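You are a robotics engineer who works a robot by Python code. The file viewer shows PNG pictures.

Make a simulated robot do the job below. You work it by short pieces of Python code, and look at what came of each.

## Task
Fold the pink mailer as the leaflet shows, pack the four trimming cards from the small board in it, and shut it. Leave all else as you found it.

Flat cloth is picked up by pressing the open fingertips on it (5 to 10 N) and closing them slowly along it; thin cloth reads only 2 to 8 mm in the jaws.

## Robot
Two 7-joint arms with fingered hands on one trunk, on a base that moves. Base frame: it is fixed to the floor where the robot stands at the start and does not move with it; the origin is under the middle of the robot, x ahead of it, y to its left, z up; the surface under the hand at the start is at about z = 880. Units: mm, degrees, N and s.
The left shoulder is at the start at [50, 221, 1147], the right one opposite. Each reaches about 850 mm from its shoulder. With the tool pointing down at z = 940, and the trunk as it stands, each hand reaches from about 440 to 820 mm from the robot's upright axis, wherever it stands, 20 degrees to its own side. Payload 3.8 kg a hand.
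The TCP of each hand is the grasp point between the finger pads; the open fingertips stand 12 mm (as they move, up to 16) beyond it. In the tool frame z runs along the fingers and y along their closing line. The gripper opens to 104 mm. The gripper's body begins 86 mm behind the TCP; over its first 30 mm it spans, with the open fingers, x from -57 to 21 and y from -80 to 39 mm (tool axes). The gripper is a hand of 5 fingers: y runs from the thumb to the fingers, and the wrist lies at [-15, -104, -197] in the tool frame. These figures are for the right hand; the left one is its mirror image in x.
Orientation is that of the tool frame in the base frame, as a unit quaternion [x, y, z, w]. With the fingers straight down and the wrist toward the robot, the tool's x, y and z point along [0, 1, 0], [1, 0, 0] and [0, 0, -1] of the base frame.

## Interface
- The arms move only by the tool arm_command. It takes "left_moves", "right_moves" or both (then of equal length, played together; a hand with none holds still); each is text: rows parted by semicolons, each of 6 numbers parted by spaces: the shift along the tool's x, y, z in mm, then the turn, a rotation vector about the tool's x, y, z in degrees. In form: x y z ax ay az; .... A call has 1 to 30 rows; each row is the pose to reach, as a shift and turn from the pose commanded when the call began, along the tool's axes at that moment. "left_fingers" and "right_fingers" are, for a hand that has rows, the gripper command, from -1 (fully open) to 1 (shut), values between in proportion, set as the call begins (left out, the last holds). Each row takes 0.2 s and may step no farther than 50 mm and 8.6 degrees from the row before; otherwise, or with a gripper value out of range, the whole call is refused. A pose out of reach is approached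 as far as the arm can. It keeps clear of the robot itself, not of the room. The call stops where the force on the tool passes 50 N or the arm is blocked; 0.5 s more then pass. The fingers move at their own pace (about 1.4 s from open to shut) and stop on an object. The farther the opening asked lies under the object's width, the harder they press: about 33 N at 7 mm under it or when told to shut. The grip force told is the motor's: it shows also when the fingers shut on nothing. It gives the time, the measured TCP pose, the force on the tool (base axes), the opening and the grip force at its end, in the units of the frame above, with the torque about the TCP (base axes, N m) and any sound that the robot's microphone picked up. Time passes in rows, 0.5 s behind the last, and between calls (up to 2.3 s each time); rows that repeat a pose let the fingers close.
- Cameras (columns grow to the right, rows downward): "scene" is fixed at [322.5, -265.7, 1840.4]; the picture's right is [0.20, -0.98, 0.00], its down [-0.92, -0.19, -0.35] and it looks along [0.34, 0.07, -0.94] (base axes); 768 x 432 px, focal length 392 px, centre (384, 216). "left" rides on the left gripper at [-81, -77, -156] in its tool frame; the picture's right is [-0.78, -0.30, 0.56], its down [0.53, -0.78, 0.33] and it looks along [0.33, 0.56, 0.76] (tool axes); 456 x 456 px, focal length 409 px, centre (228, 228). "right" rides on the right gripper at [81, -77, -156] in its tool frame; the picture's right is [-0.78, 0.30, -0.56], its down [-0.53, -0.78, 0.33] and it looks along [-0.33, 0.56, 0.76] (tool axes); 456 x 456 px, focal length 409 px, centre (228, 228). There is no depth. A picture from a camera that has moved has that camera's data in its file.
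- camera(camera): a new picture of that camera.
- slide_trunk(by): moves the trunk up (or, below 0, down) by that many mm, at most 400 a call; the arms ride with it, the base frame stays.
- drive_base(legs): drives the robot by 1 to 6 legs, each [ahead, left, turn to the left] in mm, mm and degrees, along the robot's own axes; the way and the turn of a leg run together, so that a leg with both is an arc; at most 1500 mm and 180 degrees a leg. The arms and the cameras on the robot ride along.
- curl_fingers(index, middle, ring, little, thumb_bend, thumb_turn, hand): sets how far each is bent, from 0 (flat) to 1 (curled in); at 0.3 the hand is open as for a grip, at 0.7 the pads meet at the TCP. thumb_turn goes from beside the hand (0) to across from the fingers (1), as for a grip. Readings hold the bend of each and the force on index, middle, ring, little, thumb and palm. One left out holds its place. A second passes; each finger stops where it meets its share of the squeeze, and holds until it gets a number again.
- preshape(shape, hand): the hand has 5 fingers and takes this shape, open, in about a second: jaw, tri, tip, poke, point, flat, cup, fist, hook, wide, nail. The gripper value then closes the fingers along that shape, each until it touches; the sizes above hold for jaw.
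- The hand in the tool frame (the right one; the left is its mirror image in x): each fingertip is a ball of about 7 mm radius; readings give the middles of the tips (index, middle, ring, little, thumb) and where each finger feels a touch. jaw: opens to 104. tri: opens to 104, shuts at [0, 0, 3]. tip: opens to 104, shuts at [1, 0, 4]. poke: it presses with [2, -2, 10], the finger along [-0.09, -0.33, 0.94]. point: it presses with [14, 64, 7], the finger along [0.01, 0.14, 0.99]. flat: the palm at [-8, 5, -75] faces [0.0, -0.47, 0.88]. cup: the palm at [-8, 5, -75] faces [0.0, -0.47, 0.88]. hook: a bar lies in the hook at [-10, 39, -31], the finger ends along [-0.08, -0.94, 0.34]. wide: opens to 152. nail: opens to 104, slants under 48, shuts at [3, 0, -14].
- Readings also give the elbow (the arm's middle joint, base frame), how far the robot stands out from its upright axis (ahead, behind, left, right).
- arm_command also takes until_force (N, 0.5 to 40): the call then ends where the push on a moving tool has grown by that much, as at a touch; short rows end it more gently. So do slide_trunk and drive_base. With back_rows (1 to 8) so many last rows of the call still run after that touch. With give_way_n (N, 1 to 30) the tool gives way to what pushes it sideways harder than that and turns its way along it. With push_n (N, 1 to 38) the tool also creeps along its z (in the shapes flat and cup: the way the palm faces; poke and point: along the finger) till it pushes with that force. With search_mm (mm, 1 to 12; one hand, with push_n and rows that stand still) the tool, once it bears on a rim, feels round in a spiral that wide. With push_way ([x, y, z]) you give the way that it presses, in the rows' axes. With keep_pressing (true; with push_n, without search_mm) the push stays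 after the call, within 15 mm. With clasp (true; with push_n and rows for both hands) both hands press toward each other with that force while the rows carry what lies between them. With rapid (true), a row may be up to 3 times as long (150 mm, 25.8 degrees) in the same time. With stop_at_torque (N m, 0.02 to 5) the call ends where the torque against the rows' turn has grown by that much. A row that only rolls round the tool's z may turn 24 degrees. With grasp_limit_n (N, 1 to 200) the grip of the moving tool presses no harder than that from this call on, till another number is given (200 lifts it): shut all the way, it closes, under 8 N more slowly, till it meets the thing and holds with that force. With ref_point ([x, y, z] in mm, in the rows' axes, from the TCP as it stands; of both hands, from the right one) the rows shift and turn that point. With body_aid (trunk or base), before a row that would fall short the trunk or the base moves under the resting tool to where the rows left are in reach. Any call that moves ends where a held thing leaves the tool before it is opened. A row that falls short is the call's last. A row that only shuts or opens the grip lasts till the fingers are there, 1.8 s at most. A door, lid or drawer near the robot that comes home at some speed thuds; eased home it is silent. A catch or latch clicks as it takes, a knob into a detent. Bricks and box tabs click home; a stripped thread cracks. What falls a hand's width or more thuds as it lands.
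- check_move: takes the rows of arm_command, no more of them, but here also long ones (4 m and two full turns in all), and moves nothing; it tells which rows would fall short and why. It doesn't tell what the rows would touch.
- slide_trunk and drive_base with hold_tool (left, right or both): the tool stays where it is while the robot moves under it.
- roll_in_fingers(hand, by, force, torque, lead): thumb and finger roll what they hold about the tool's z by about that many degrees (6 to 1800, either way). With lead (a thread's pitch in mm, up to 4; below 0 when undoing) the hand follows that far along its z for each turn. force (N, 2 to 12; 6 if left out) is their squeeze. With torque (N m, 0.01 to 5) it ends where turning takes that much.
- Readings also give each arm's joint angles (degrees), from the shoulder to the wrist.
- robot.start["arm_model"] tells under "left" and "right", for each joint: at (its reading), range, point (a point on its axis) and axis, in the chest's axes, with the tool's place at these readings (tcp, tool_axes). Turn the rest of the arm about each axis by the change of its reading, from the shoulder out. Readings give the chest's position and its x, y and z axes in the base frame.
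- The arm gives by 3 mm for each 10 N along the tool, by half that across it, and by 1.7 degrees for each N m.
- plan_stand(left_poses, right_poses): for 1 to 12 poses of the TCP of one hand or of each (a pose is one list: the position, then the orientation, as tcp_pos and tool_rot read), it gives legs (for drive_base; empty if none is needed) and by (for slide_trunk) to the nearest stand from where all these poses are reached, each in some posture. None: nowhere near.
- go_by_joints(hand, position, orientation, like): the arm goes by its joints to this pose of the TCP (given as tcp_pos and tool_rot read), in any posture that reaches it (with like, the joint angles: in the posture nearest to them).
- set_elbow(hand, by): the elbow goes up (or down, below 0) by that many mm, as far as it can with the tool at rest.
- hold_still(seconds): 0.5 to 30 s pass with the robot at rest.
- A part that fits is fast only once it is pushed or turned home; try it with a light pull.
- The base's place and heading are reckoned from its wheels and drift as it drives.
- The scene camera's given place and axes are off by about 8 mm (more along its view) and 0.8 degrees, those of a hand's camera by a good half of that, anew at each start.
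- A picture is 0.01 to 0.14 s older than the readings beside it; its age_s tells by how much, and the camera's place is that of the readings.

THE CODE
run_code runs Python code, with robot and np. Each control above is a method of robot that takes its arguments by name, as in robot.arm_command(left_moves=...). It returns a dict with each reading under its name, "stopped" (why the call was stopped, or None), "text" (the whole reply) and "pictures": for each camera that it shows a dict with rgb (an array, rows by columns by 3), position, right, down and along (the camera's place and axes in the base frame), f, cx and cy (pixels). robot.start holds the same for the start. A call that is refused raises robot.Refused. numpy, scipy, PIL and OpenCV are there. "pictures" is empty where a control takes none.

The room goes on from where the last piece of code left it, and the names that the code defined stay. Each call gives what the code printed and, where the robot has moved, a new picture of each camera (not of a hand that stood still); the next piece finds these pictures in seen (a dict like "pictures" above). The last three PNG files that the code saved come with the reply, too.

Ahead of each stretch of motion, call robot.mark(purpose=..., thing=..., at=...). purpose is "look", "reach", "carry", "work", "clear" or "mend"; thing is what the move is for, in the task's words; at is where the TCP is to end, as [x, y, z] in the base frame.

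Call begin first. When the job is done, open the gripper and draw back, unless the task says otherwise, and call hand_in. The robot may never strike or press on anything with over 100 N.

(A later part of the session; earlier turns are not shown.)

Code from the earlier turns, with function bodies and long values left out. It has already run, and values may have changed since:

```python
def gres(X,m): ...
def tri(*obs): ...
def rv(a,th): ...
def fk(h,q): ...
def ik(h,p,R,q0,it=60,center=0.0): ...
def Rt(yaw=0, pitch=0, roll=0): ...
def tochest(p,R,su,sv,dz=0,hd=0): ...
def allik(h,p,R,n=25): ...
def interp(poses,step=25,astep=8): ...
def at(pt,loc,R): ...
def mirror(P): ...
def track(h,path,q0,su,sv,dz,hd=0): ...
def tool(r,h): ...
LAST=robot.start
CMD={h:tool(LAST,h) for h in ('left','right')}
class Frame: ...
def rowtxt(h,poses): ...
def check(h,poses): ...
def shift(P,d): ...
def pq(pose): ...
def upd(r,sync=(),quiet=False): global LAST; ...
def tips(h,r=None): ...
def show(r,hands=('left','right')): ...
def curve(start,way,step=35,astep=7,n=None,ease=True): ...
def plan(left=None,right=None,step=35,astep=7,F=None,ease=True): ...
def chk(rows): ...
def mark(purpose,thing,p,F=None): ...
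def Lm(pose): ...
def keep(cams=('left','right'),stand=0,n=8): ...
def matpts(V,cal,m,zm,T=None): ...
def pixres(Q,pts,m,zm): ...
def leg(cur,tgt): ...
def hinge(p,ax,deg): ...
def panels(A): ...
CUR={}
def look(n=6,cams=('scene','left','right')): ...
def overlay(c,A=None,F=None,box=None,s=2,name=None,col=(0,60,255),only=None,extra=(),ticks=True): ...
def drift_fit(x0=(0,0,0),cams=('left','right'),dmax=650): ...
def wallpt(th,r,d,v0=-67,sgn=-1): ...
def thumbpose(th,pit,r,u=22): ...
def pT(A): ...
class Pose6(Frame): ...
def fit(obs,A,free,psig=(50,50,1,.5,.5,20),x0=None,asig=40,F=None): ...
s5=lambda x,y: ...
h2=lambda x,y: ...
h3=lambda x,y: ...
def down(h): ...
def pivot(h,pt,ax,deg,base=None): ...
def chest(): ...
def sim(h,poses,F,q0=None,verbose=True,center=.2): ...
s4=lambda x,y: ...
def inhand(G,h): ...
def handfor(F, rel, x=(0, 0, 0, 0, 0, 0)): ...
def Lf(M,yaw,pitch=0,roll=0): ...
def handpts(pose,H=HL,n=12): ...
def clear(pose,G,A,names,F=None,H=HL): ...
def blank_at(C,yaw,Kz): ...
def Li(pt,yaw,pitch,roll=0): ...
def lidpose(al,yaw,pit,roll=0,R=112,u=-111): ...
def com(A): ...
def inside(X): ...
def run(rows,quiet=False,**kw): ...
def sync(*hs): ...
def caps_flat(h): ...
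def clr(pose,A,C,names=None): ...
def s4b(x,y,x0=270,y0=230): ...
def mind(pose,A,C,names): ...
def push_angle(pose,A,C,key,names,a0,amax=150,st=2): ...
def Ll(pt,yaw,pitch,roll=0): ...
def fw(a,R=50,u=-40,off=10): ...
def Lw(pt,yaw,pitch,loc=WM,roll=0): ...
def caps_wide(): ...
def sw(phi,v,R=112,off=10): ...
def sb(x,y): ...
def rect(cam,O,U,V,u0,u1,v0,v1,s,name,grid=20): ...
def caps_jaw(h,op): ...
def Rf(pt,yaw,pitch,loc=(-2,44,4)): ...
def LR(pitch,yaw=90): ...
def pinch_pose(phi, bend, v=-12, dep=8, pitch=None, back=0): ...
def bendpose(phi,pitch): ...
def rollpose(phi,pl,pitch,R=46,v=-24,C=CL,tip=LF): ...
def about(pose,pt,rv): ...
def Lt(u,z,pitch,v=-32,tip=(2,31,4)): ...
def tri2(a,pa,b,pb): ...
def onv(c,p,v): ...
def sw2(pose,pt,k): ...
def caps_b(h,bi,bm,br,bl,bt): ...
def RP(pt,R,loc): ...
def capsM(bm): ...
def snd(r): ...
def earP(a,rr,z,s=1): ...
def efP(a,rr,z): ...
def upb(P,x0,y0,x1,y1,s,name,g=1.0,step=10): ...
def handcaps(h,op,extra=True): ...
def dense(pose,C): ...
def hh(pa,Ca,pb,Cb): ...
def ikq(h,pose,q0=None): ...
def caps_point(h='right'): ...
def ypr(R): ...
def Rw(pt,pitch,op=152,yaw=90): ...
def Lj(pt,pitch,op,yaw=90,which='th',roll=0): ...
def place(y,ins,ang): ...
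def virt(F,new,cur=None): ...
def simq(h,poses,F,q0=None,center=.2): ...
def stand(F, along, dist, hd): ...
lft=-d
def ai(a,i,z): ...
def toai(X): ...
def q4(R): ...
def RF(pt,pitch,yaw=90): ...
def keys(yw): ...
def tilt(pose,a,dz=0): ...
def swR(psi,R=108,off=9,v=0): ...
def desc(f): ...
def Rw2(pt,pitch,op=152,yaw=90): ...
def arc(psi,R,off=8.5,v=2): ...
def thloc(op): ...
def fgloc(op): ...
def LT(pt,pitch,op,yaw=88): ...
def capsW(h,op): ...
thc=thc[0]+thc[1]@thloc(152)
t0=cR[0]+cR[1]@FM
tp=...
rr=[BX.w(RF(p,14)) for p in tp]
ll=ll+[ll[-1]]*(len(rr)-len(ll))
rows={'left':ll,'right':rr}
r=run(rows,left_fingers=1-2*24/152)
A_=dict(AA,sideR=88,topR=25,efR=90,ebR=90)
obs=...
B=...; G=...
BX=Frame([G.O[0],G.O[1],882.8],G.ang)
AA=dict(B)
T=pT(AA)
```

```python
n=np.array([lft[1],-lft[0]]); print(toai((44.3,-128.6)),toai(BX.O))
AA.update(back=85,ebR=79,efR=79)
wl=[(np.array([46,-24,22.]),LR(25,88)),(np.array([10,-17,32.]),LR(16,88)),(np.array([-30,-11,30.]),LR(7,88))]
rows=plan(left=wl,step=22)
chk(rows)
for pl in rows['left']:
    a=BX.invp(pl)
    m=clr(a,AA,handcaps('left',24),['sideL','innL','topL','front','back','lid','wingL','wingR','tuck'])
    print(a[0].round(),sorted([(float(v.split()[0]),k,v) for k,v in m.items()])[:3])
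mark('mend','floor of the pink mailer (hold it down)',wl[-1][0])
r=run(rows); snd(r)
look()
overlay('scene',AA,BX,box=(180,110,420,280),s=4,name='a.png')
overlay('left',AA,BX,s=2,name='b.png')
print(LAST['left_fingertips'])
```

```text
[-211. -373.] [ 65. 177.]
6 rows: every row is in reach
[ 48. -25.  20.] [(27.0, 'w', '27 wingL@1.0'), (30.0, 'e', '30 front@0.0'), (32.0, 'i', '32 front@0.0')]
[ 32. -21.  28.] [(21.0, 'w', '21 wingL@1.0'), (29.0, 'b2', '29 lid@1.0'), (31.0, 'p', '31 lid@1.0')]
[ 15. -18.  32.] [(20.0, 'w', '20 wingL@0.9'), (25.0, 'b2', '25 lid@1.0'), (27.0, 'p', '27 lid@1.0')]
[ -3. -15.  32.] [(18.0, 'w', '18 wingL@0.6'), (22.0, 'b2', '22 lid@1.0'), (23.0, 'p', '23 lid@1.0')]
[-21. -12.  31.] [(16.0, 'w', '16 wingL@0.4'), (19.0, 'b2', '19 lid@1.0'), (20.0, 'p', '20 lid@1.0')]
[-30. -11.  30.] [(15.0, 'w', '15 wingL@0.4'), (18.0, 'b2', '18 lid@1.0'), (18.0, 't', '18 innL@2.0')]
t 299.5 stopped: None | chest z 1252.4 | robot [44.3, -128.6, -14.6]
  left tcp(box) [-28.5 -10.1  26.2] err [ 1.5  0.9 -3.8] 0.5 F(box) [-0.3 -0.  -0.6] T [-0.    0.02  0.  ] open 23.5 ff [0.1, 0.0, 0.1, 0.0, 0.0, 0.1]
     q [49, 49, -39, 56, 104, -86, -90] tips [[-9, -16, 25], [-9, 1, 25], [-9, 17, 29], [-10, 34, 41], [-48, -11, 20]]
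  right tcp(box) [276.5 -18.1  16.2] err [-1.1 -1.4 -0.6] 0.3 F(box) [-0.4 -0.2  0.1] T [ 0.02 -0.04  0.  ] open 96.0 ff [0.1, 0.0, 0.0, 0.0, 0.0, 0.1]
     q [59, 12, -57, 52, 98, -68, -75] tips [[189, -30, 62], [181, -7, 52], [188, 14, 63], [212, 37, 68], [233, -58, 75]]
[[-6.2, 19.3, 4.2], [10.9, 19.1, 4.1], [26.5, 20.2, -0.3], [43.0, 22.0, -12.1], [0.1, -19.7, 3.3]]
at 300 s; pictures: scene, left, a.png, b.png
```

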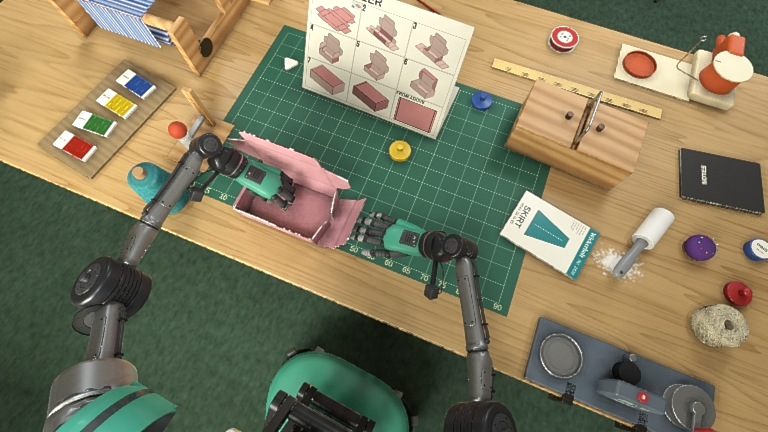

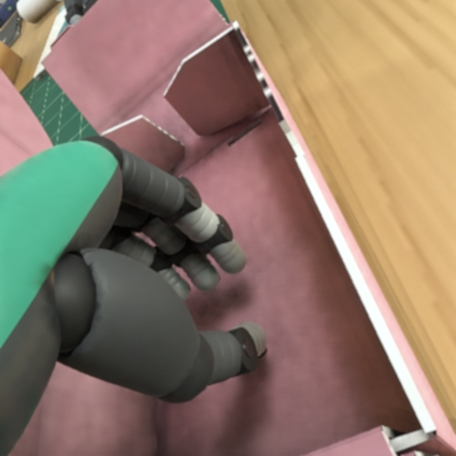

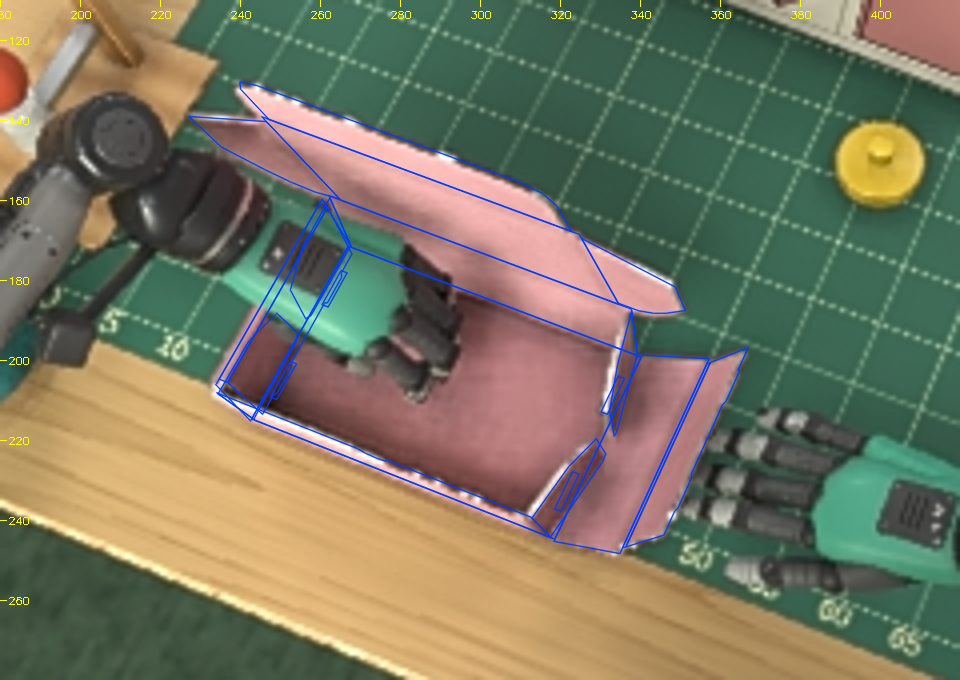

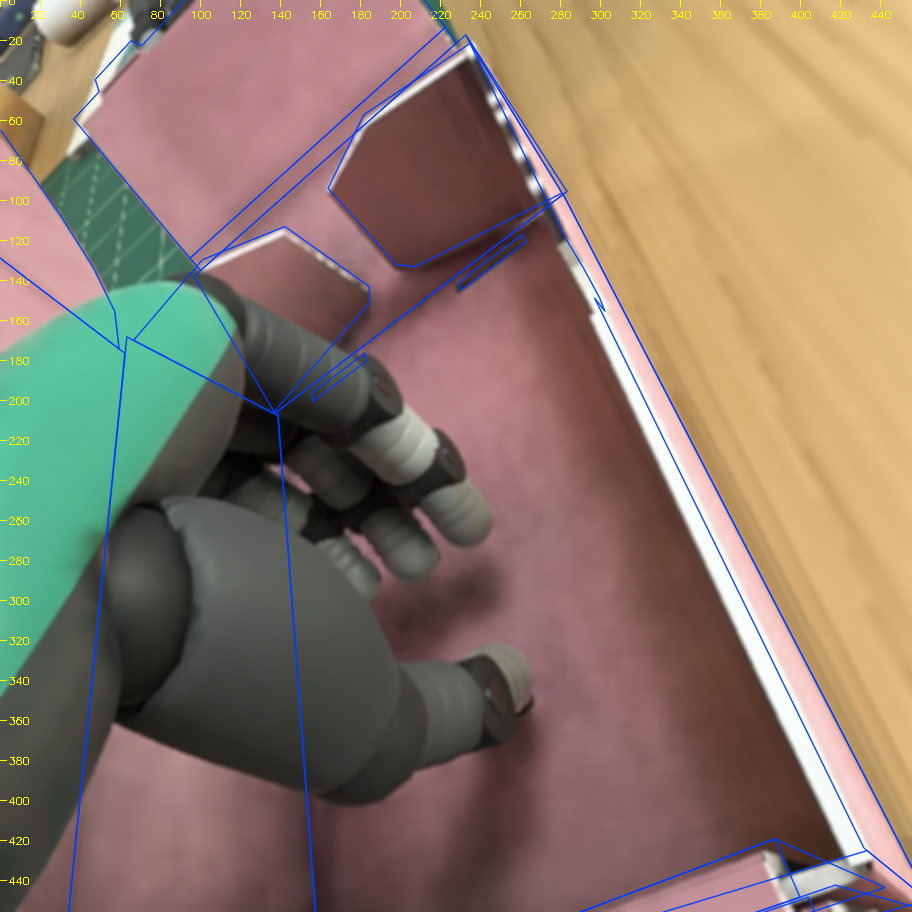

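```python
pA=(np.array([-32,-11,6.5]),LR(6,88))
ll=[BX.w((np.array([-31,-11,21.]),LR(6.5,88))),BX.w((np.array([-32,-11,13.]),LR(6,88))),BX.w((np.array([-32,-11,9.]),LR(6,88))),BX.w(pA)]
cR=BX.invp(CMD['right']); pr=(np.array([283,-12,29.]),Rt(90,12))
rr=list(plan(right=[pr],step=4)['right']); print(len(rr))
rr=[BX.w((cR[0]+(pr[0]-cR[0])*f_,Rt(90,14-2*f_))) for f_ in (0.2,0.55,0.85,1)]
rows={'left':ll,'right':rr}; chk(rows)
mark('work','floor of the pink mailer (hold it down)',pA[0])
r=run(rows); snd(r)
mark('reach','right side wall of the pink mailer',pr[0])
r=robot.preshape(shape='jaw',hand='right'); upd(r)
```

```text
5
4 rows: every row is in reach
t 300.9 stopped: None | chest z 1253.2 | robot [44.3, -128.5, -14.6]
   left_touch [None, None, None, None, [-3.9, -21.0, 11.0]]
  left tcp(box) [-33.2 -11.   13.6] err [-1.2  0.   7.1] 0.3 F(box) [-3.3 -1.1 20.5] T [-0.08  0.46 -0.01] open 24.9 ff [0.1, 0.1, 0.0, 0.0, 20.3, 0.1]
     q [49, 48, -40, 54, 102, -85, -92] tips [[-13, -16, 11], [-14, 1, 12], [-14, 16, 16], [-14, 33, 28], [-50, -12, 10]]
  right tcp(box) [282.7 -12.8  28.3] err [-0.3 -0.8 -0.7] 0.4 F(box) [-0.2 -0.3  0.2] T [ 0.01 -0.01  0.01] open 96.0 ff [0.0, 0.0, 0.0, 0.1, 0.1, 0.0]
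     q [61, 12, -58, 52, 97, -69, -73] tips [[194, -25, 71], [185, -3, 64], [192, 19, 73], [217, 42, 79], [237, -54, 85]]
t 301.8 stopped: None | chest z 1253.1 | robot [44.3, -128.6, -14.6]
   left_touch [None, None, None, None, [-4.0, -21.7, 11.7]]
  left tcp(box) [-29.7 -10.8  13.8] err [2.3 0.2 7.3] 0.3 F(box) [-1.5 -1.  20.7] T [-0.14  0.43  0.02] open 23.9 ff [0.1, 0.0, 0.1, 0.1, 20.9, 0.1]
     q [49, 48, -40, 55, 102, -84, -91] tips [[-10, -16, 12], [-11, 1, 12], [-11, 16, 16], [-11, 33, 28], [-48, -11, 9]]
  right tcp(box) [283.  -12.8  28.4] err [ 0.  -0.8 -0.6] 0.4 F(box) [-1.1 -0.2 -0.6] T [-0.03 -0.01  0.01] open 96.9 ff [0.0, 0.0, 0.0, 0.0, 0.0, 0.0]
     q [61, 12, -58, 52, 97, -69, -73] tips [[225, -19, 39], [222, -2, 38], [222, 15, 42], [228, 33, 62], [335, -19, 13]]
at 302 s; pictures: scene, right, left
```

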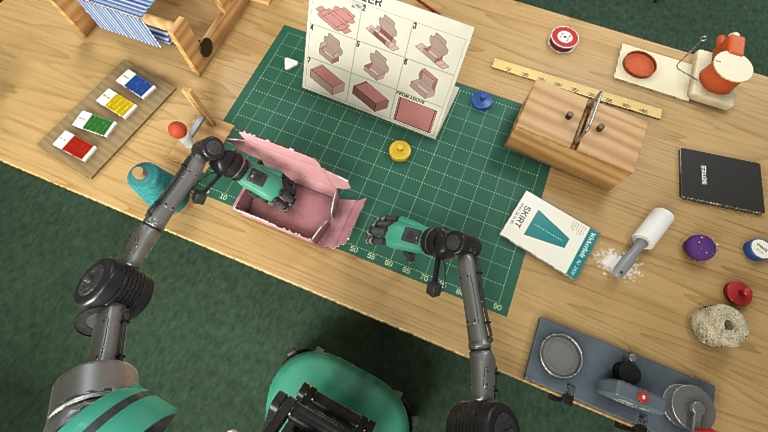

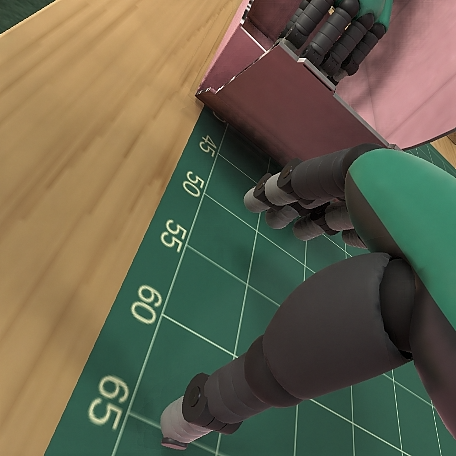

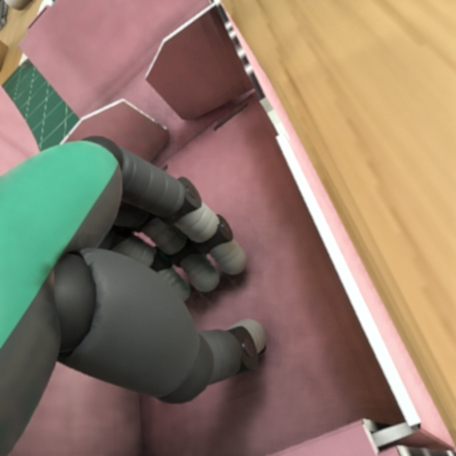

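```python
def Rj(pt,pitch,op=54,yaw=90): return RP(pt,Rt(yaw,pitch),np.array([-11,7+op/2,4.]))
C=handcaps('right',54); print(C['m'][0])
w=[Rj((222,1,30),15),Rj((192,1,28),17),Rj((172,1,33),19),Rj((156,1,42),21),Rj((146,1,49),22)]
rows=plan(right=w,step=14); chk(rows)
for p in rows['right']:
    a=BX.invp(p); pts=a[0]+C['m'][0]@a[1].T
    best=None
    for psi in range(38,95):
        k=24+min(25,max(0,(psi-38))*0.6)
        m=clr(a,dict(AA,sideR=psi,topR=k),{kk:C[kk] for kk in 'imrl'},['sideR','topR','innR'])
        mm=sorted([(float(v.split()[0]),kk,v) for kk,v in m.items()])[0]
        if mm[0]>=0 and (psi>38 or mm[0]>0): best=(psi,k,mm); break
    print(pts[:3,[0,2]].round().tolist(),'thumb',(a[0]+a[1]@np.array([0,-34,3])).round(),best)
```

```text
[[-11.    34.     4.  ]
 [-11.    48.52  -9.23]
 [-10.5   54.45 -30.97]
 [-10.    30.   -70.  ]]
9 rows: every row is in reach
[[242.0, 32.0], [231.0, 48.0], [230.0, 70.0]] thumb [309. -11.  17.] (38, 24.0, (34.0, 'l', '34 innR@2.0'))
[[229.0, 31.0], [218.0, 47.0], [218.0, 69.0]] thumb [295. -10.  15.] (38, 24.0, (24.0, 'l', '24 innR@2.0'))
[[216.0, 29.0], [205.0, 46.0], [205.0, 69.0]] thumb [281. -10.  12.] (38, 24.0, (13.0, 'l', '13 innR@2.0'))
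[[202.0, 28.0], [192.0, 45.0], [192.0, 67.0]] thumb [268. -10.  10.] (38, 24.0, (3.0, 'l', '3 innR@2.0'))
[[189.0, 28.0], [179.0, 45.0], [180.0, 68.0]] thumb [254. -10.   9.] (42, 26.4, (0.0, 'l', '0 innR@2.0'))
[[176.0, 32.0], [166.0, 49.0], [167.0, 71.0]] thumb [240. -10.  11.] (49, 30.6, (1.0, 'i', '1 innR@2.0'))
[[163.0, 37.0], [154.0, 55.0], [156.0, 77.0]] thumb [227. -10.  15.] (57, 35.4, (0.0, 'i', '0 topR@1.0'))
[[152.0, 45.0], [143.0, 63.0], [145.0, 85.0]] thumb [215. -10.  21.] (38, 24.0, (2.0, 'i', '2 sideR@0.0'))
[[146.0, 49.0], [137.0, 67.0], [140.0, 89.0]] thumb [209. -10.  24.] (38, 24.0, (8.0, 'i', '8 sideR@0.0'))
at 302 s; pictures: scene
```

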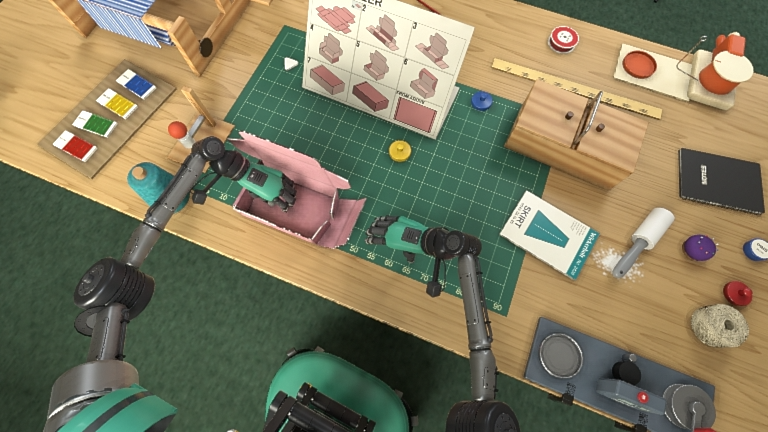

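```python
w=[Rj((222,1,30),15),Rj((192,1,28),17),Rj((172,1,32),19),Rj((152,1,43),21)]
rows=plan(right=w,step=13); chk(rows)
mark('work','right side wall of the pink mailer',w[-1][0])
r=run(rows,right_fingers=1-2*54/104); snd(r)
look()
A_=dict(AA,sideR=64,topR=32,efR=87,ebR=87)
overlay('left',A_,BX,s=2,name='b.png')
overlay('right',A_,BX,s=2,name='c.png')
overlay('scene',A_,BX,box=(200,110,420,280),s=4,name='a.png')
```

```text
9 rows: every row is in reach
t 304.9 stopped: None | chest z 1254.0 | robot [44.3, -128.6, -14.6]
   left_touch [None, None, None, None, [-3.3, -23.4, 11.0]]
   right_touch [None, [-11.0, 55.5, -7.5], None, None, None]
  left tcp(box) [-30.4  -9.4  15.1] err [1.6 1.6 8.6] 0.3 F(box) [-0.8 -1.4 18.5] T [-0.12  0.45  0.03] open 27.2 ff [0.0, 0.0, 0.0, 0.0, 19.6, 0.1]
     q [49, 48, -40, 55, 102, -84, -91] tips [[-11, -15, 13], [-11, 2, 13], [-11, 18, 18], [-11, 34, 30], [-51, -10, 11]]
  right tcp(box) [185.  -11.2  33.7] err [-0.1 -1.2 -0.8] 0.2 F(box) [0.7 1.1 0.2] T [ 0.02  0.01 -0.02] open 53.6 ff [0.0, 1.0, 0.0, 0.0, 0.0, 0.0]
     q [61, -2, -55, 39, 101, -64, -80] tips [[153, -17, 42], [152, -2, 42], [153, 17, 46], [156, 31, 58], [217, -11, 18]]
at 305 s; pictures: scene, right, left, b.png, c.png, a.png
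```

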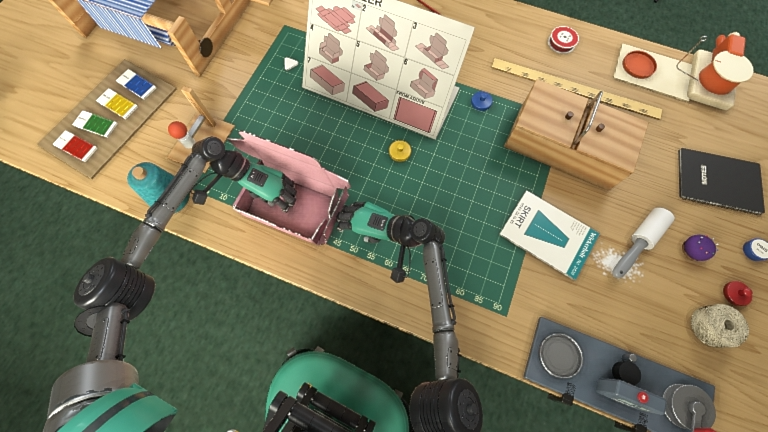

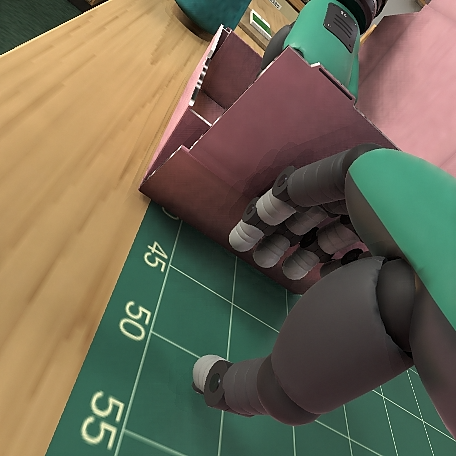

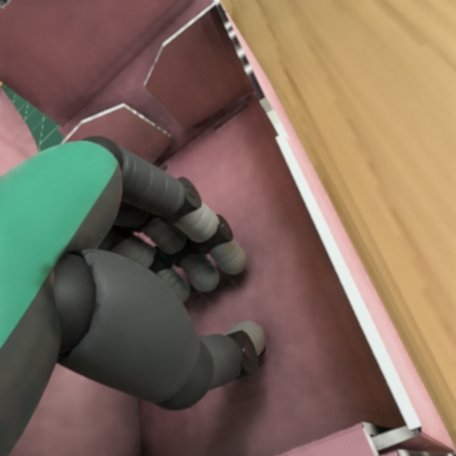

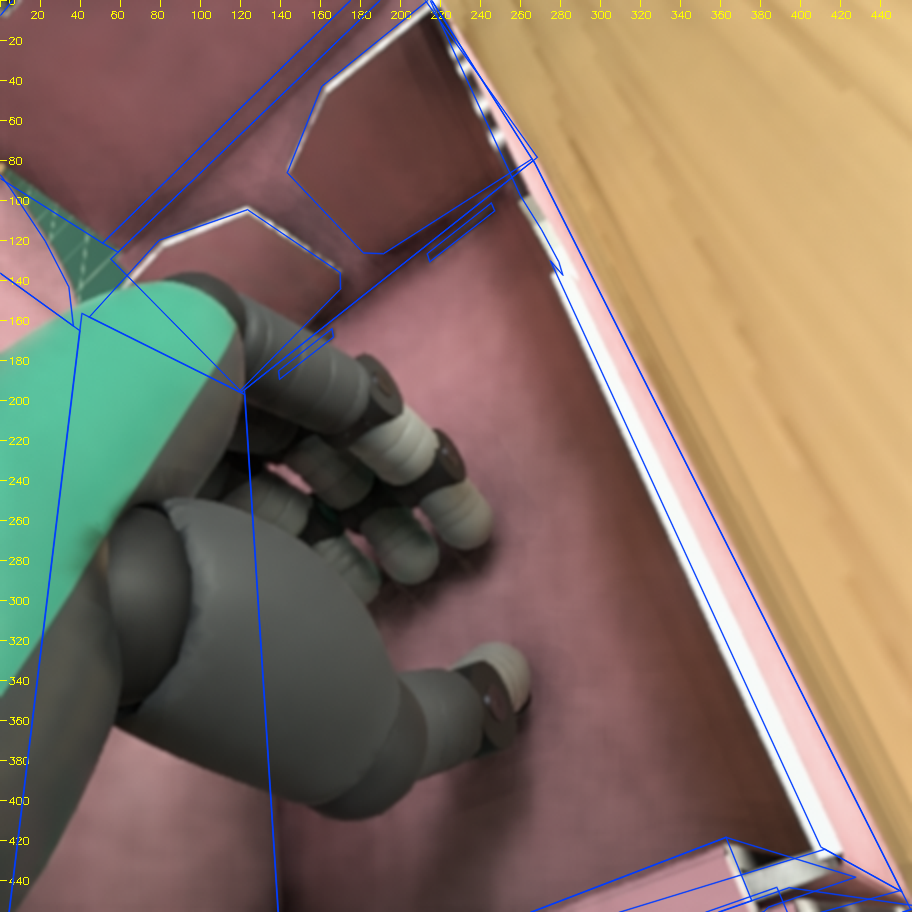

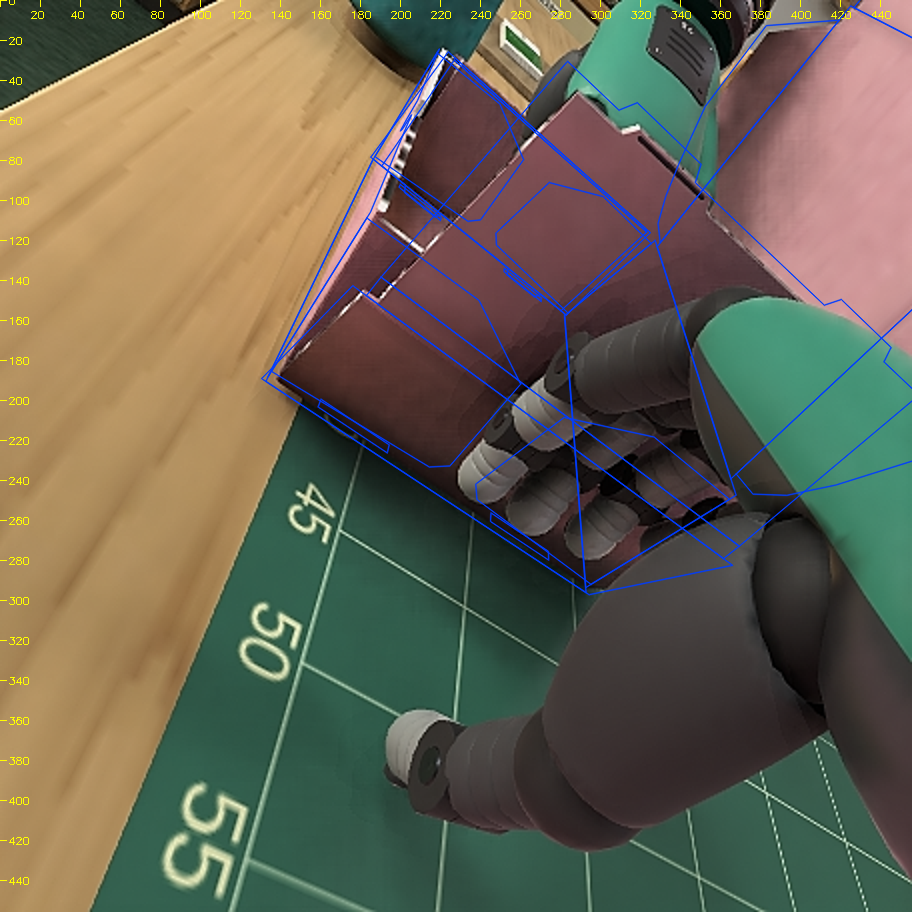

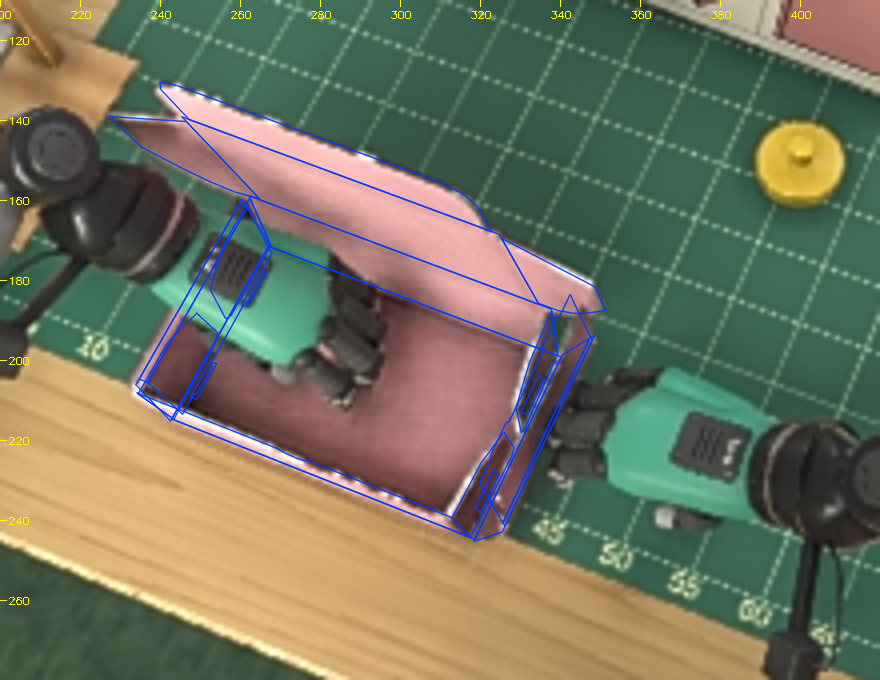

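```python
w=[Rj((135,1,52),22),Rj((121,1,66),23),Rj((104,1,86),25),Rj((83,1,89),25),Rj((67,1,74),19),Rj((61,1,54),8)]
rows=plan(right=w,step=12); chk(rows)
pl=BX.invp(tool(LAST,'left')); Cl=handcaps('left',26); C=handcaps('right',54)
for p in rows['right']:
    a=BX.invp(p)
    m=clr(a,dict(AA,sideR=85),C,['lid','wingR','tuck','front','back'])
    print((a[0]+a[1]@np.array([-11,34,4])).round(),'thumb',(a[0]+a[1]@np.array([0,-34,3])).round(),hh(pl,Cl,a,C),sorted([(float(v.split()[0]),k,v) for k,v in m.items()])[:2])
sim('right',w+[Rj((64,1,38),0),(np.array([105,-10,30.]),Rt(90,0))],BX)
print([ (j['range']) for j in robot.start['arm_model']['right']['joints']] if 'joints' in robot.start['arm_model']['right'] else robot.start['arm_model']['right'].keys())
```

```text
12 rows: right hand would fall short: row 11, 12 (row 11: joint 2 at its end (1 is at the shoulder); short by 5.0 mm and 4.0 degrees; the last pose is in reach with the trunk moved by -50.0 mm; with body_aid the robot looks for a place from which the rows are in reach)
[147.   1.  45.] thumb [210. -10.  21.] (106, 'i', 'i') [(23.0, 'l', '23 wingR@2.1'), (33.0, 'b2', '33 wingR@0.0')]
[137.   1.  51.] thumb [200. -10.  26.] (97, 'i', 'i') [(19.0, 'l', '19 wingR@2.6'), (26.0, 'b2', '26 wingR@0.0')]
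[128.   1.  58.] thumb [191. -10.  33.] (91, 'i', 'i') [(17.0, 'l', '17 wingR@2.9'), (20.0, 'b2', '20 wingR@0.0')]
[120.   1.  67.] thumb [183. -10.  41.] (86, 'i', 'i') [(15.0, 'l', '15 wingR@3.0'), (16.0, 'b2', '16 wingR@0.0')]
[114.   1.  76.] thumb [176. -10.  49.] (85, 'i', 'i') [(13.0, 'b2', '13 wingR@0.0'), (13.0, 'l', '13 wingR@3.0')]
[106.   1.  85.] thumb [168. -10.  57.] (82, 'i', 'i') [(11.0, 'b2', '11 wingR@0.1'), (13.0, 'l', '13 wingR@3.0')]
[95.  1. 88.] thumb [157. -10.  60.] (73, 'i', 'i') [(10.0, 'b2', '10 wingR@0.4'), (12.0, 'p', '12 wingR@1.0')]
[84.  1. 89.] thumb [146. -10.  61.] (64, 'i', 'i') [(9.0, 'p', '9 wingR@1.0'), (10.0, 'b2', '10 wingR@0.5')]
[74.  1. 83.] thumb [137. -10.  58.] (52, 'i', 'i') [(10.0, 'b2', '10 wingR@0.8'), (10.0, 'p', '10 wingR@1.0')]
[66.  1. 72.] thumb [131. -10.  52.] (38, 'i', 'i') [(11.0, 'b2', '11 wingR@1.1'), (12.0, 'p', '12 wingR@1.0')]
[62.  1. 60.] thumb [128. -10.  47.] (26, 'i', 'i') [(12.0, 'b2', '12 wingR@1.5'), (14.0, 'p', '14 wingR@1.0')]
[61.  1. 54.] thumb [128. -10.  46.] (22, 'i', 'i') [(12.0, 'b2', '12 wingR@1.6'), (14.0, 'p', '14 wingR@1.0')]
  e0 m19 [62, -4, -54, 38, 100, -64, -79] reach 606 elbow [ 473. -292.  235.]
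  e0 m18 [62, -5, -53, 38, 100, -64, -78] reach 606 elbow [ 466. -290.  239.]
  e0 m16 [63, -7, -52, 38, 100, -63, -77] reach 606 elbow [ 459. -289.  244.]
  e0 m12 [65, -11, -53, 32, 101, -62, -78] reach 612 elbow [ 440. -287.  254.]
  e1 m5 [70, -18, -56, 21, 99, -62, -79] reach 620 elbow [ 405. -287.  280.]
  e166 m2 [73, -21, -66, 4, 95, -60, -69] reach 622 elbow [ 386. -289.  294.]
  e180 m2 [80, -21, -95, 4, 120, -56, -66] reach 622 elbow [ 384. -286.  309.]
  e194 m2 [70, -21, -61, 4, 81, -62, -64] reach 622 elbow [ 387. -293.  283.]
dict_keys(['at', 'range', 'point', 'axis', 'slides', 'tcp', 'tool_axes'])
at 305 s; pictures: scene
```

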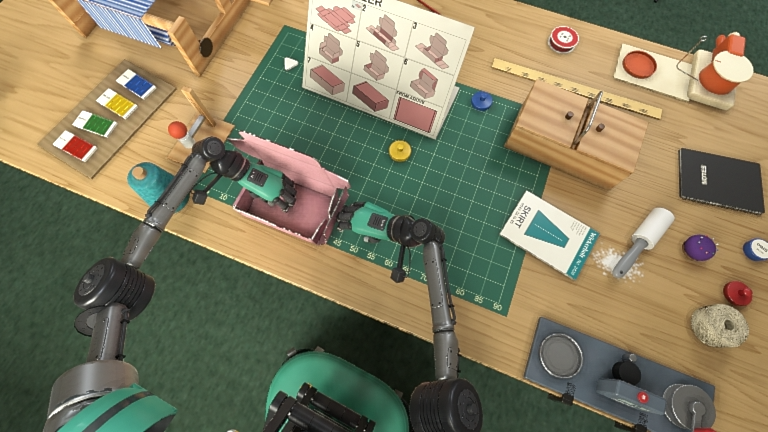

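```python
print(lft,n,toai((0,0)),robot.start['arm_model']['right']['range'])
for da,di in ((140,0),(180,0),(180,10)):
    sh=np.r_[lft*da+n*di,0]
    F=Frame(BX.O-sh,BX.ang)
    print('--',da,di)
    q0=np.array([58,20,-55,55,102,-72,-80.])
    out=simq('right',[Rj((152,1,43),21)],F,q0=q0) if False else None
    cp,ch=chest() if False else (None,None)
    for h,poses in (('right',[Rj((152,1,43),21),Rj((83,1,89),25),Rj((61,1,54),8),Rj((64,1,38),0),(np.array([105,-10,25.]),Rt(90,0))]),('left',[pA])):
        for p in poses:
            try: print(h,ikq(h,F.w(p)))
            except Exception as e: print('ERR',e); break
```

```text
[0.18 0.98] [ 0.98 -0.18] [ -92. -440.] [[-66.0, 170.0], [-23.0, 147.0], [-147.0, 147.0], [2.0, 144.0], [-164.0, 164.0], [-115.0, 115.0], [-172.0, 172.0]]
-- 140 0
right (array([ 167.49,    5.93,  -13.13,   11.91,    8.5 , -113.  ,   -2.25]), np.float64(81.71954873397847), array([ 520.61, -506.57,  657.85]))
right (array([ 168.  ,   28.7 ,  -70.18,    4.  ,   74.73, -107.27,   26.91]), np.float64(369.7821932013401), array([ 613.39, -504.82,  632.52]))
right (array([ 168.  ,  -16.14,   51.24,    4.  ,  -55.48, -110.94,  -10.06]), np.float64(314.9000990978166), array([ 439.11, -492.75,  651.68]))
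right (array([ 168.  ,  -21.  , -112.21,    4.  ,  105.91, -113.  ,    8.1 ]), np.float64(377.3703635016718), array([ 370.13, -463.6 ,  620.88]))
right (array([ 166.38,  -12.66,  -57.16,    7.17,   42.53, -113.  ,    1.17]), np.float64(284.86575943285555), array([ 410.59, -481.81,  642.17]))
left (array([ 168.  ,  -21.  , -145.  ,   92.87,  162.  , -113.  , -170.  ]), np.float64(826.4739560102594), array([ 180.74, -432.59,  621.51]))
-- 180 0
right (array([ 168.  ,  -16.12,  -14.91,    4.  ,   18.11, -113.  ,    1.18]), np.float64(310.6270005297198), array([ 408.68, -501.91,  646.01]))
right (array([ 163.71,    3.29,  -18.58,   16.4 ,   13.31, -113.  ,   -4.2 ]), np.float64(136.70996059221645), array([ 506.34, -485.24,  654.71]))
right (array([ 167.37,   -1.36,  -91.94,    4.  ,   97.89, -113.  ,   17.91]), np.float64(217.44274523209083), array([ 463.53, -471.76,  650.05]))
right (array([ 168.  ,   49.18,  -84.14,   71.95,  100.88, -113.  ,   47.59]), np.float64(276.5110977894019), array([ 698.23, -520.01,  576.16]))
right (array([ 168.  ,   10.36,  -54.48,  142.  ,   55.63, -113.  ,    8.94]), np.float64(924.9261682930809), array([ 526.7 , -498.28,  655.76]))
left (array([ 168.  ,  -21.  , -140.22,  131.14,  162.  , -113.  , -170.  ]), np.float64(1035.2849830936843), array([ 182.41, -434.38,  621.21]))
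-- 180 10
right (array([ 168.  ,    1.48,   14.26,   12.31,  -20.45, -113.  ,   -5.81]), np.float64(85.76605559249629), array([ 511.8 , -508.07,  658.8 ]))
right (array([ 168.  ,    1.17,    9.59,    4.  ,  -14.56, -107.82,   -5.15]), np.float64(136.36359950658064), array([ 507.85, -508.16,  659.05]))
right (array([ 164.59,  -21.  ,   59.38,   16.65,  -73.32, -113.  ,  -23.12]), np.float64(277.31913924709494), array([ 418.99, -472.46,  641.99]))
right (array([ 168.  ,    0.04, -100.08,    4.  ,  109.3 , -113.  ,   21.05]), np.float64(223.4881961105741), array([ 471.16, -471.29,  650.6 ]))
right (array([ 168.  ,  -13.76,  -83.42,    5.47,   80.41, -113.  ,    4.75]), np.float64(295.3222744597949), array([ 401.26, -477.14,  637.93]))
left (array([ 168.  ,  -21.  , -140.71,  131.18,  162.  , -113.  , -170.  ]), np.float64(1029.3511163563783), array([ 182.24, -434.19,  621.24]))
at 305 s; pictures: none, as the robot has not moved
```

```python
for da,di in ((140,0),(190,0)):
    sh=np.r_[lft*da+n*di,0]
    F=Frame(BX.O-sh,BX.ang)
    print('--',da,di)
    sim('right',[Rj((152,1,43),21),Rj((83,1,89),25),Rj((61,1,54),8),Rj((64,1,38),0),(np.array([105,-10,25.]),Rt(90,0))],F)
    sim('left',[pA,(np.array([-20,-10,90.]),LR(10,88))],F)
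cur=LAST['robot x, y, heading']; print(cur, LAST['stands out'])
tg=np.array(cur[:2])+lft*150
print(leg(cur,[tg[0],tg[1],cur[2]]))
```

```text
-- 140 0
  e0 m38 [55, 15, -46, 50, 100, -75, -82] reach 586 elbow [ 428. -314.  212.]
  e0 m32 [56, 9, -45, 54, 99, -72, -76] reach 580 elbow [ 402. -306.  215.]
  e0 m28 [63, 5, -57, 51, 89, -70, -65] reach 585 elbow [ 377. -288.  241.]
  e0 m26 [67, 3, -62, 49, 86, -71, -62] reach 590 elbow [ 365. -281.  254.]
  e0 m26 [66, 3, -63, 47, 87, -70, -64] reach 592 elbow [ 367. -283.  249.]
  e0 m41 [47, 41, -44, 69, 96, -74, -74] reach 544 elbow [-247. -316.  217.]
  e0 m37 [51, 44, -41, 76, 101, -78, -67] reach 525 elbow [-259. -312.  237.]
-- 190 0
  e0 m36 [55, 19, -43, 50, 101, -79, -86] reach 588 elbow [ 398. -320.  214.]
  e0 m37 [55, 14, -42, 56, 100, -76, -78] reach 576 elbow [ 378. -313.  212.]
  e0 m34 [61, 11, -54, 56, 90, -73, -67] reach 576 elbow [ 360. -296.  233.]
  e0 m33 [65, 10, -60, 55, 86, -74, -63] reach 578 elbow [ 352. -288.  245.]
  e0 m33 [64, 10, -61, 53, 87, -72, -65] reach 581 elbow [ 353. -291.  241.]
  e0 m44 [48, 37, -46, 71, 93, -71, -69] reach 539 elbow [-278. -306.  211.]
  e0 m40 [52, 40, -43, 78, 97, -75, -62] reach 520 elbow [-290. -299.  232.]
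[44.3, -128.6, -14.6] [610.0, 363.0, 529.0, 325.0]
[-11.350314558571107, 149.5699513920543, 0.0]
at 305 s; pictures: none, as the robot has not moved
```

```python
tg=np.array(cur[:2])+lft*180
lg=leg(cur,[tg[0],tg[1],cur[2]]); print(lg)
mark('reach','right side wall of the pink mailer',BX.invp(CMD['right'])[0])
r=robot.drive_base(legs=[[float(x) for x in lg]],hold_tool='both'); upd(r); snd(r)
look()
A_=dict(AA,sideR=63,topR=27,efR=87,ebR=87)
overlay('left',A_,BX,s=2,name='b.png')
overlay('right',A_,BX,s=2,name='c.png')
overlay('scene',A_,BX,box=(200,110,420,280),s=4,name='a.png')
```

```text
[-13.620377470285325, 179.48394167046519, 0.0]
t 308.9 stopped: None | chest z 1254.1 | robot [78.5, 42.5, -14.9]
   left_touch [None, None, None, None, [-3.5, -23.5, 11.8]]
   right_touch [None, [-10.2, 55.0, -6.4], None, None, None]
  left tcp(box) [-29.5 -11.1  14.4] err [ 2.5 -0.1  7.9] 0.3 F(box) [-2.  -2.9 20. ] T [-0.15  0.45  0.06] open 24.3 ff [0.1, 0.0, 0.1, 0.1, 20.1, 0.1]
     q [48, 38, -45, 72, 94, -72, -69] tips [[-10, -17, 12], [-10, 0, 12], [-10, 16, 17], [-10, 32, 29], [-50, -12, 9]]
  right tcp(box) [186.9 -12.3  34. ] err [ 1.8 -2.3 -0.5] 0.2 F(box) [0.5 0.6 0.4] T [-0.03  0.   -0.02] open 53.7 ff [0.0, 0.9, 0.0, 0.0, 0.1, 0.1]
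     q [57, 20, -49, 50, 106, -76, -85] tips [[154, -18, 42], [154, -3, 42], [155, 16, 46], [158, 29, 58], [219, -12, 18]]
at 309 s; pictures: scene, b.png, c.png, a.png
```

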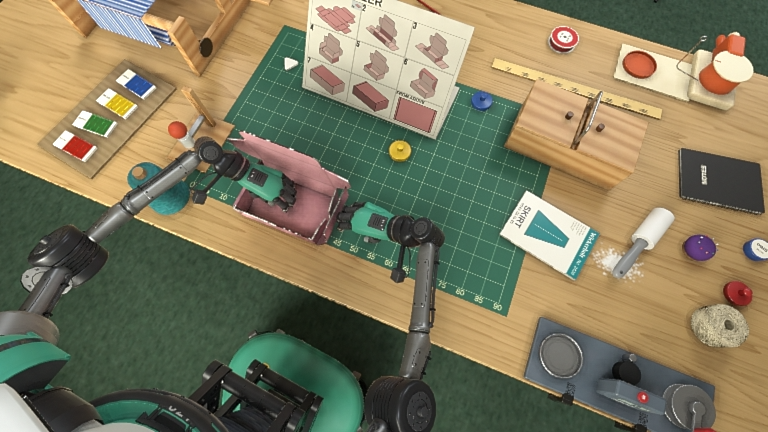

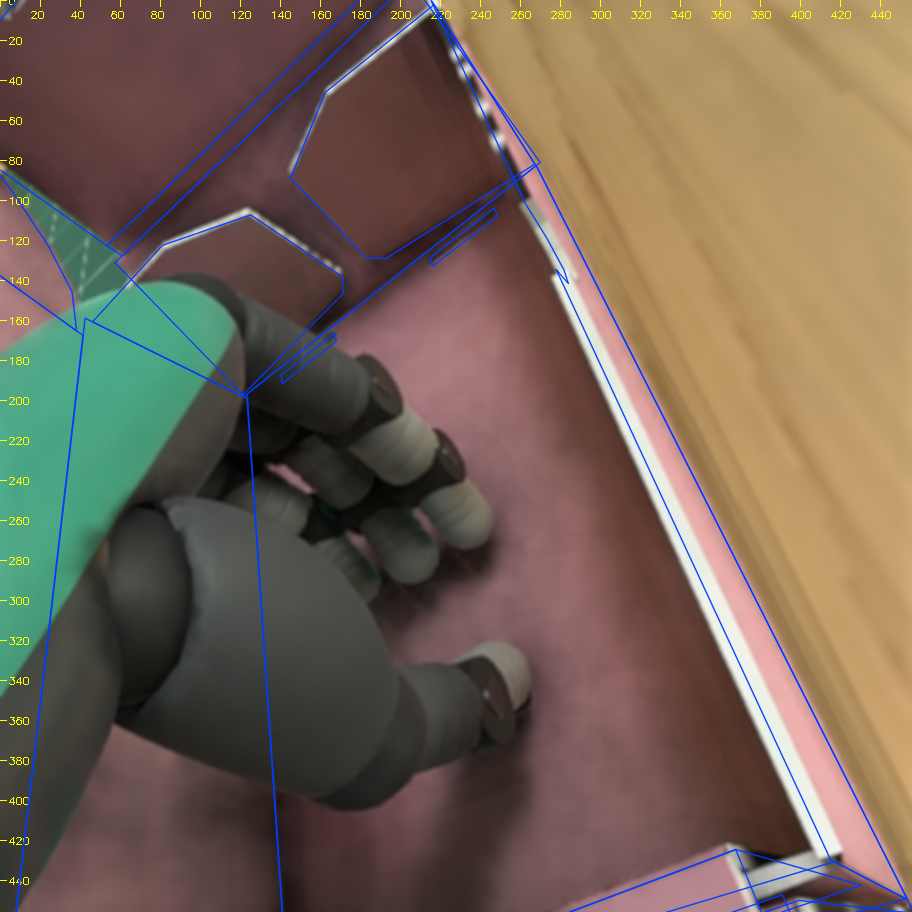

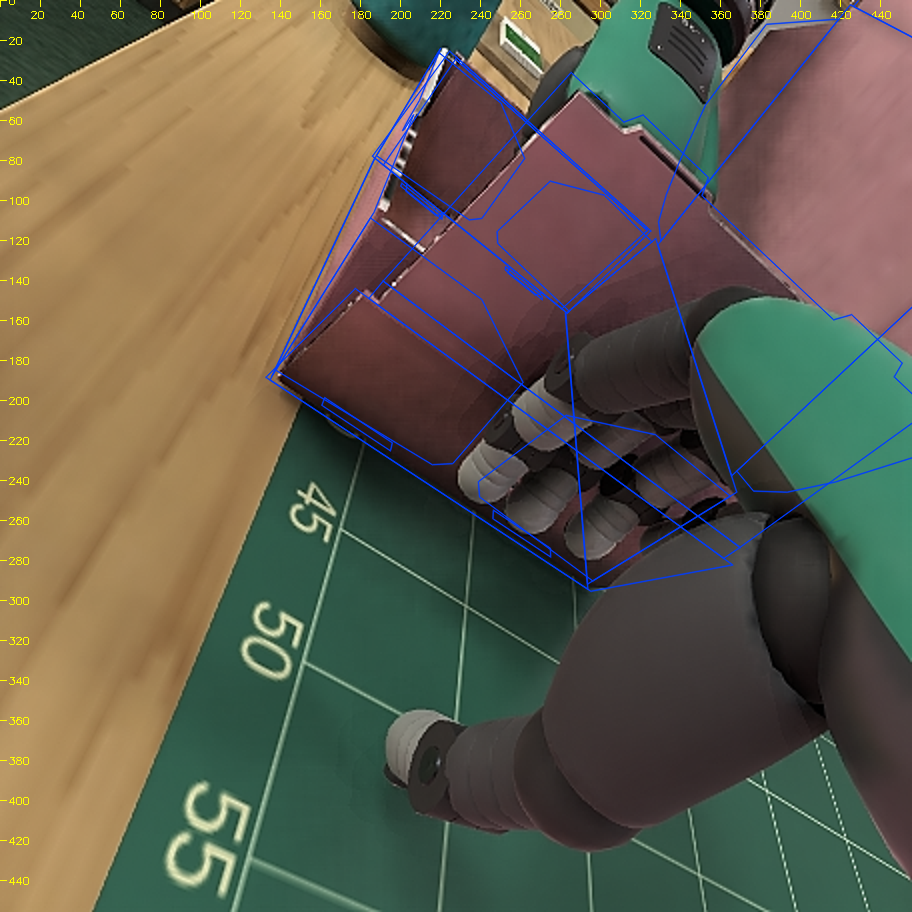

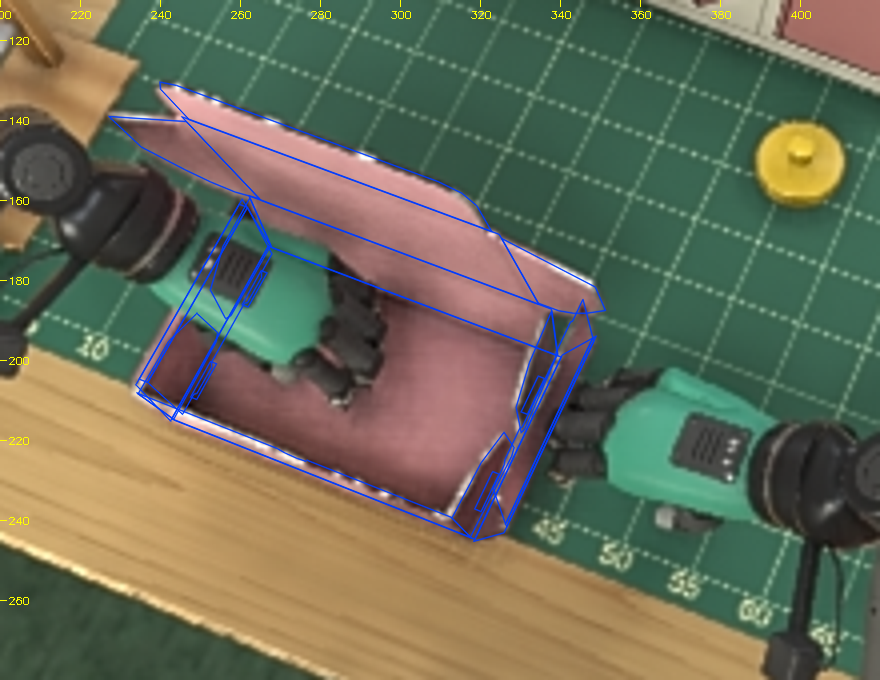

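```python
w=[Rj((135,1,52),22),Rj((121,1,66),23),Rj((104,1,86),25),Rj((83,1,89),25),Rj((67,1,74),19),Rj((61,1,56),9)]
rows=plan(right=w,step=12); chk(rows)
mark('work','right inner wall of the pink mailer',w[-1][0])
r=run(rows); snd(r)
look()
A_=dict(AA,sideR=80,topR=60,innR=60,efR=89,ebR=89)
overlay('left',A_,BX,s=2,name='b.png')
overlay('right',A_,BX,s=2,name='c.png')
upb(CUR['scene'],260,150,400,270,7,'a.png')
```

```text
12 rows: every row is in reach
t 311.8 stopped: None | chest z 1253.2 | robot [78.5, 42.3, -14.9]
   left_touch [None, None, None, None, [-4.0, -22.7, 11.8]]
   right_touch [[5.5, 29.3, 9.8], [-13.4, 35.0, 11.6], None, None, None]
  left tcp(box) [-28.1  -9.6  14.2] err [3.9 1.4 7.7] 0.4 F(box) [-0.9  0.   3.2] T [ 0.    0.06 -0.02] open 23.6 ff [0.0, 0.0, 0.0, 0.1, 2.5, 0.0]
     q [48, 38, -45, 72, 94, -72, -69] tips [[-8, -15, 12], [-9, 2, 12], [-9, 18, 17], [-9, 34, 29], [-47, -10, 9]]
  right tcp(box) [ 96.5 -10.9  54.8] err [ 1.3 -0.9  0.2] 0.4 F(box) [-0.2  0.5  3.1] T [0.02 0.12 0.  ] open 54.4 ff [0.3, 2.6, 0.1, 0.0, 0.0, 0.0]
     q [63, 12, -57, 56, 93, -71, -67] tips [[63, -17, 56], [60, 0, 57], [62, 17, 60], [63, 31, 72], [131, -10, 46]]
at 312 s; pictures: scene, right, b.png, c.png, a.png
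```

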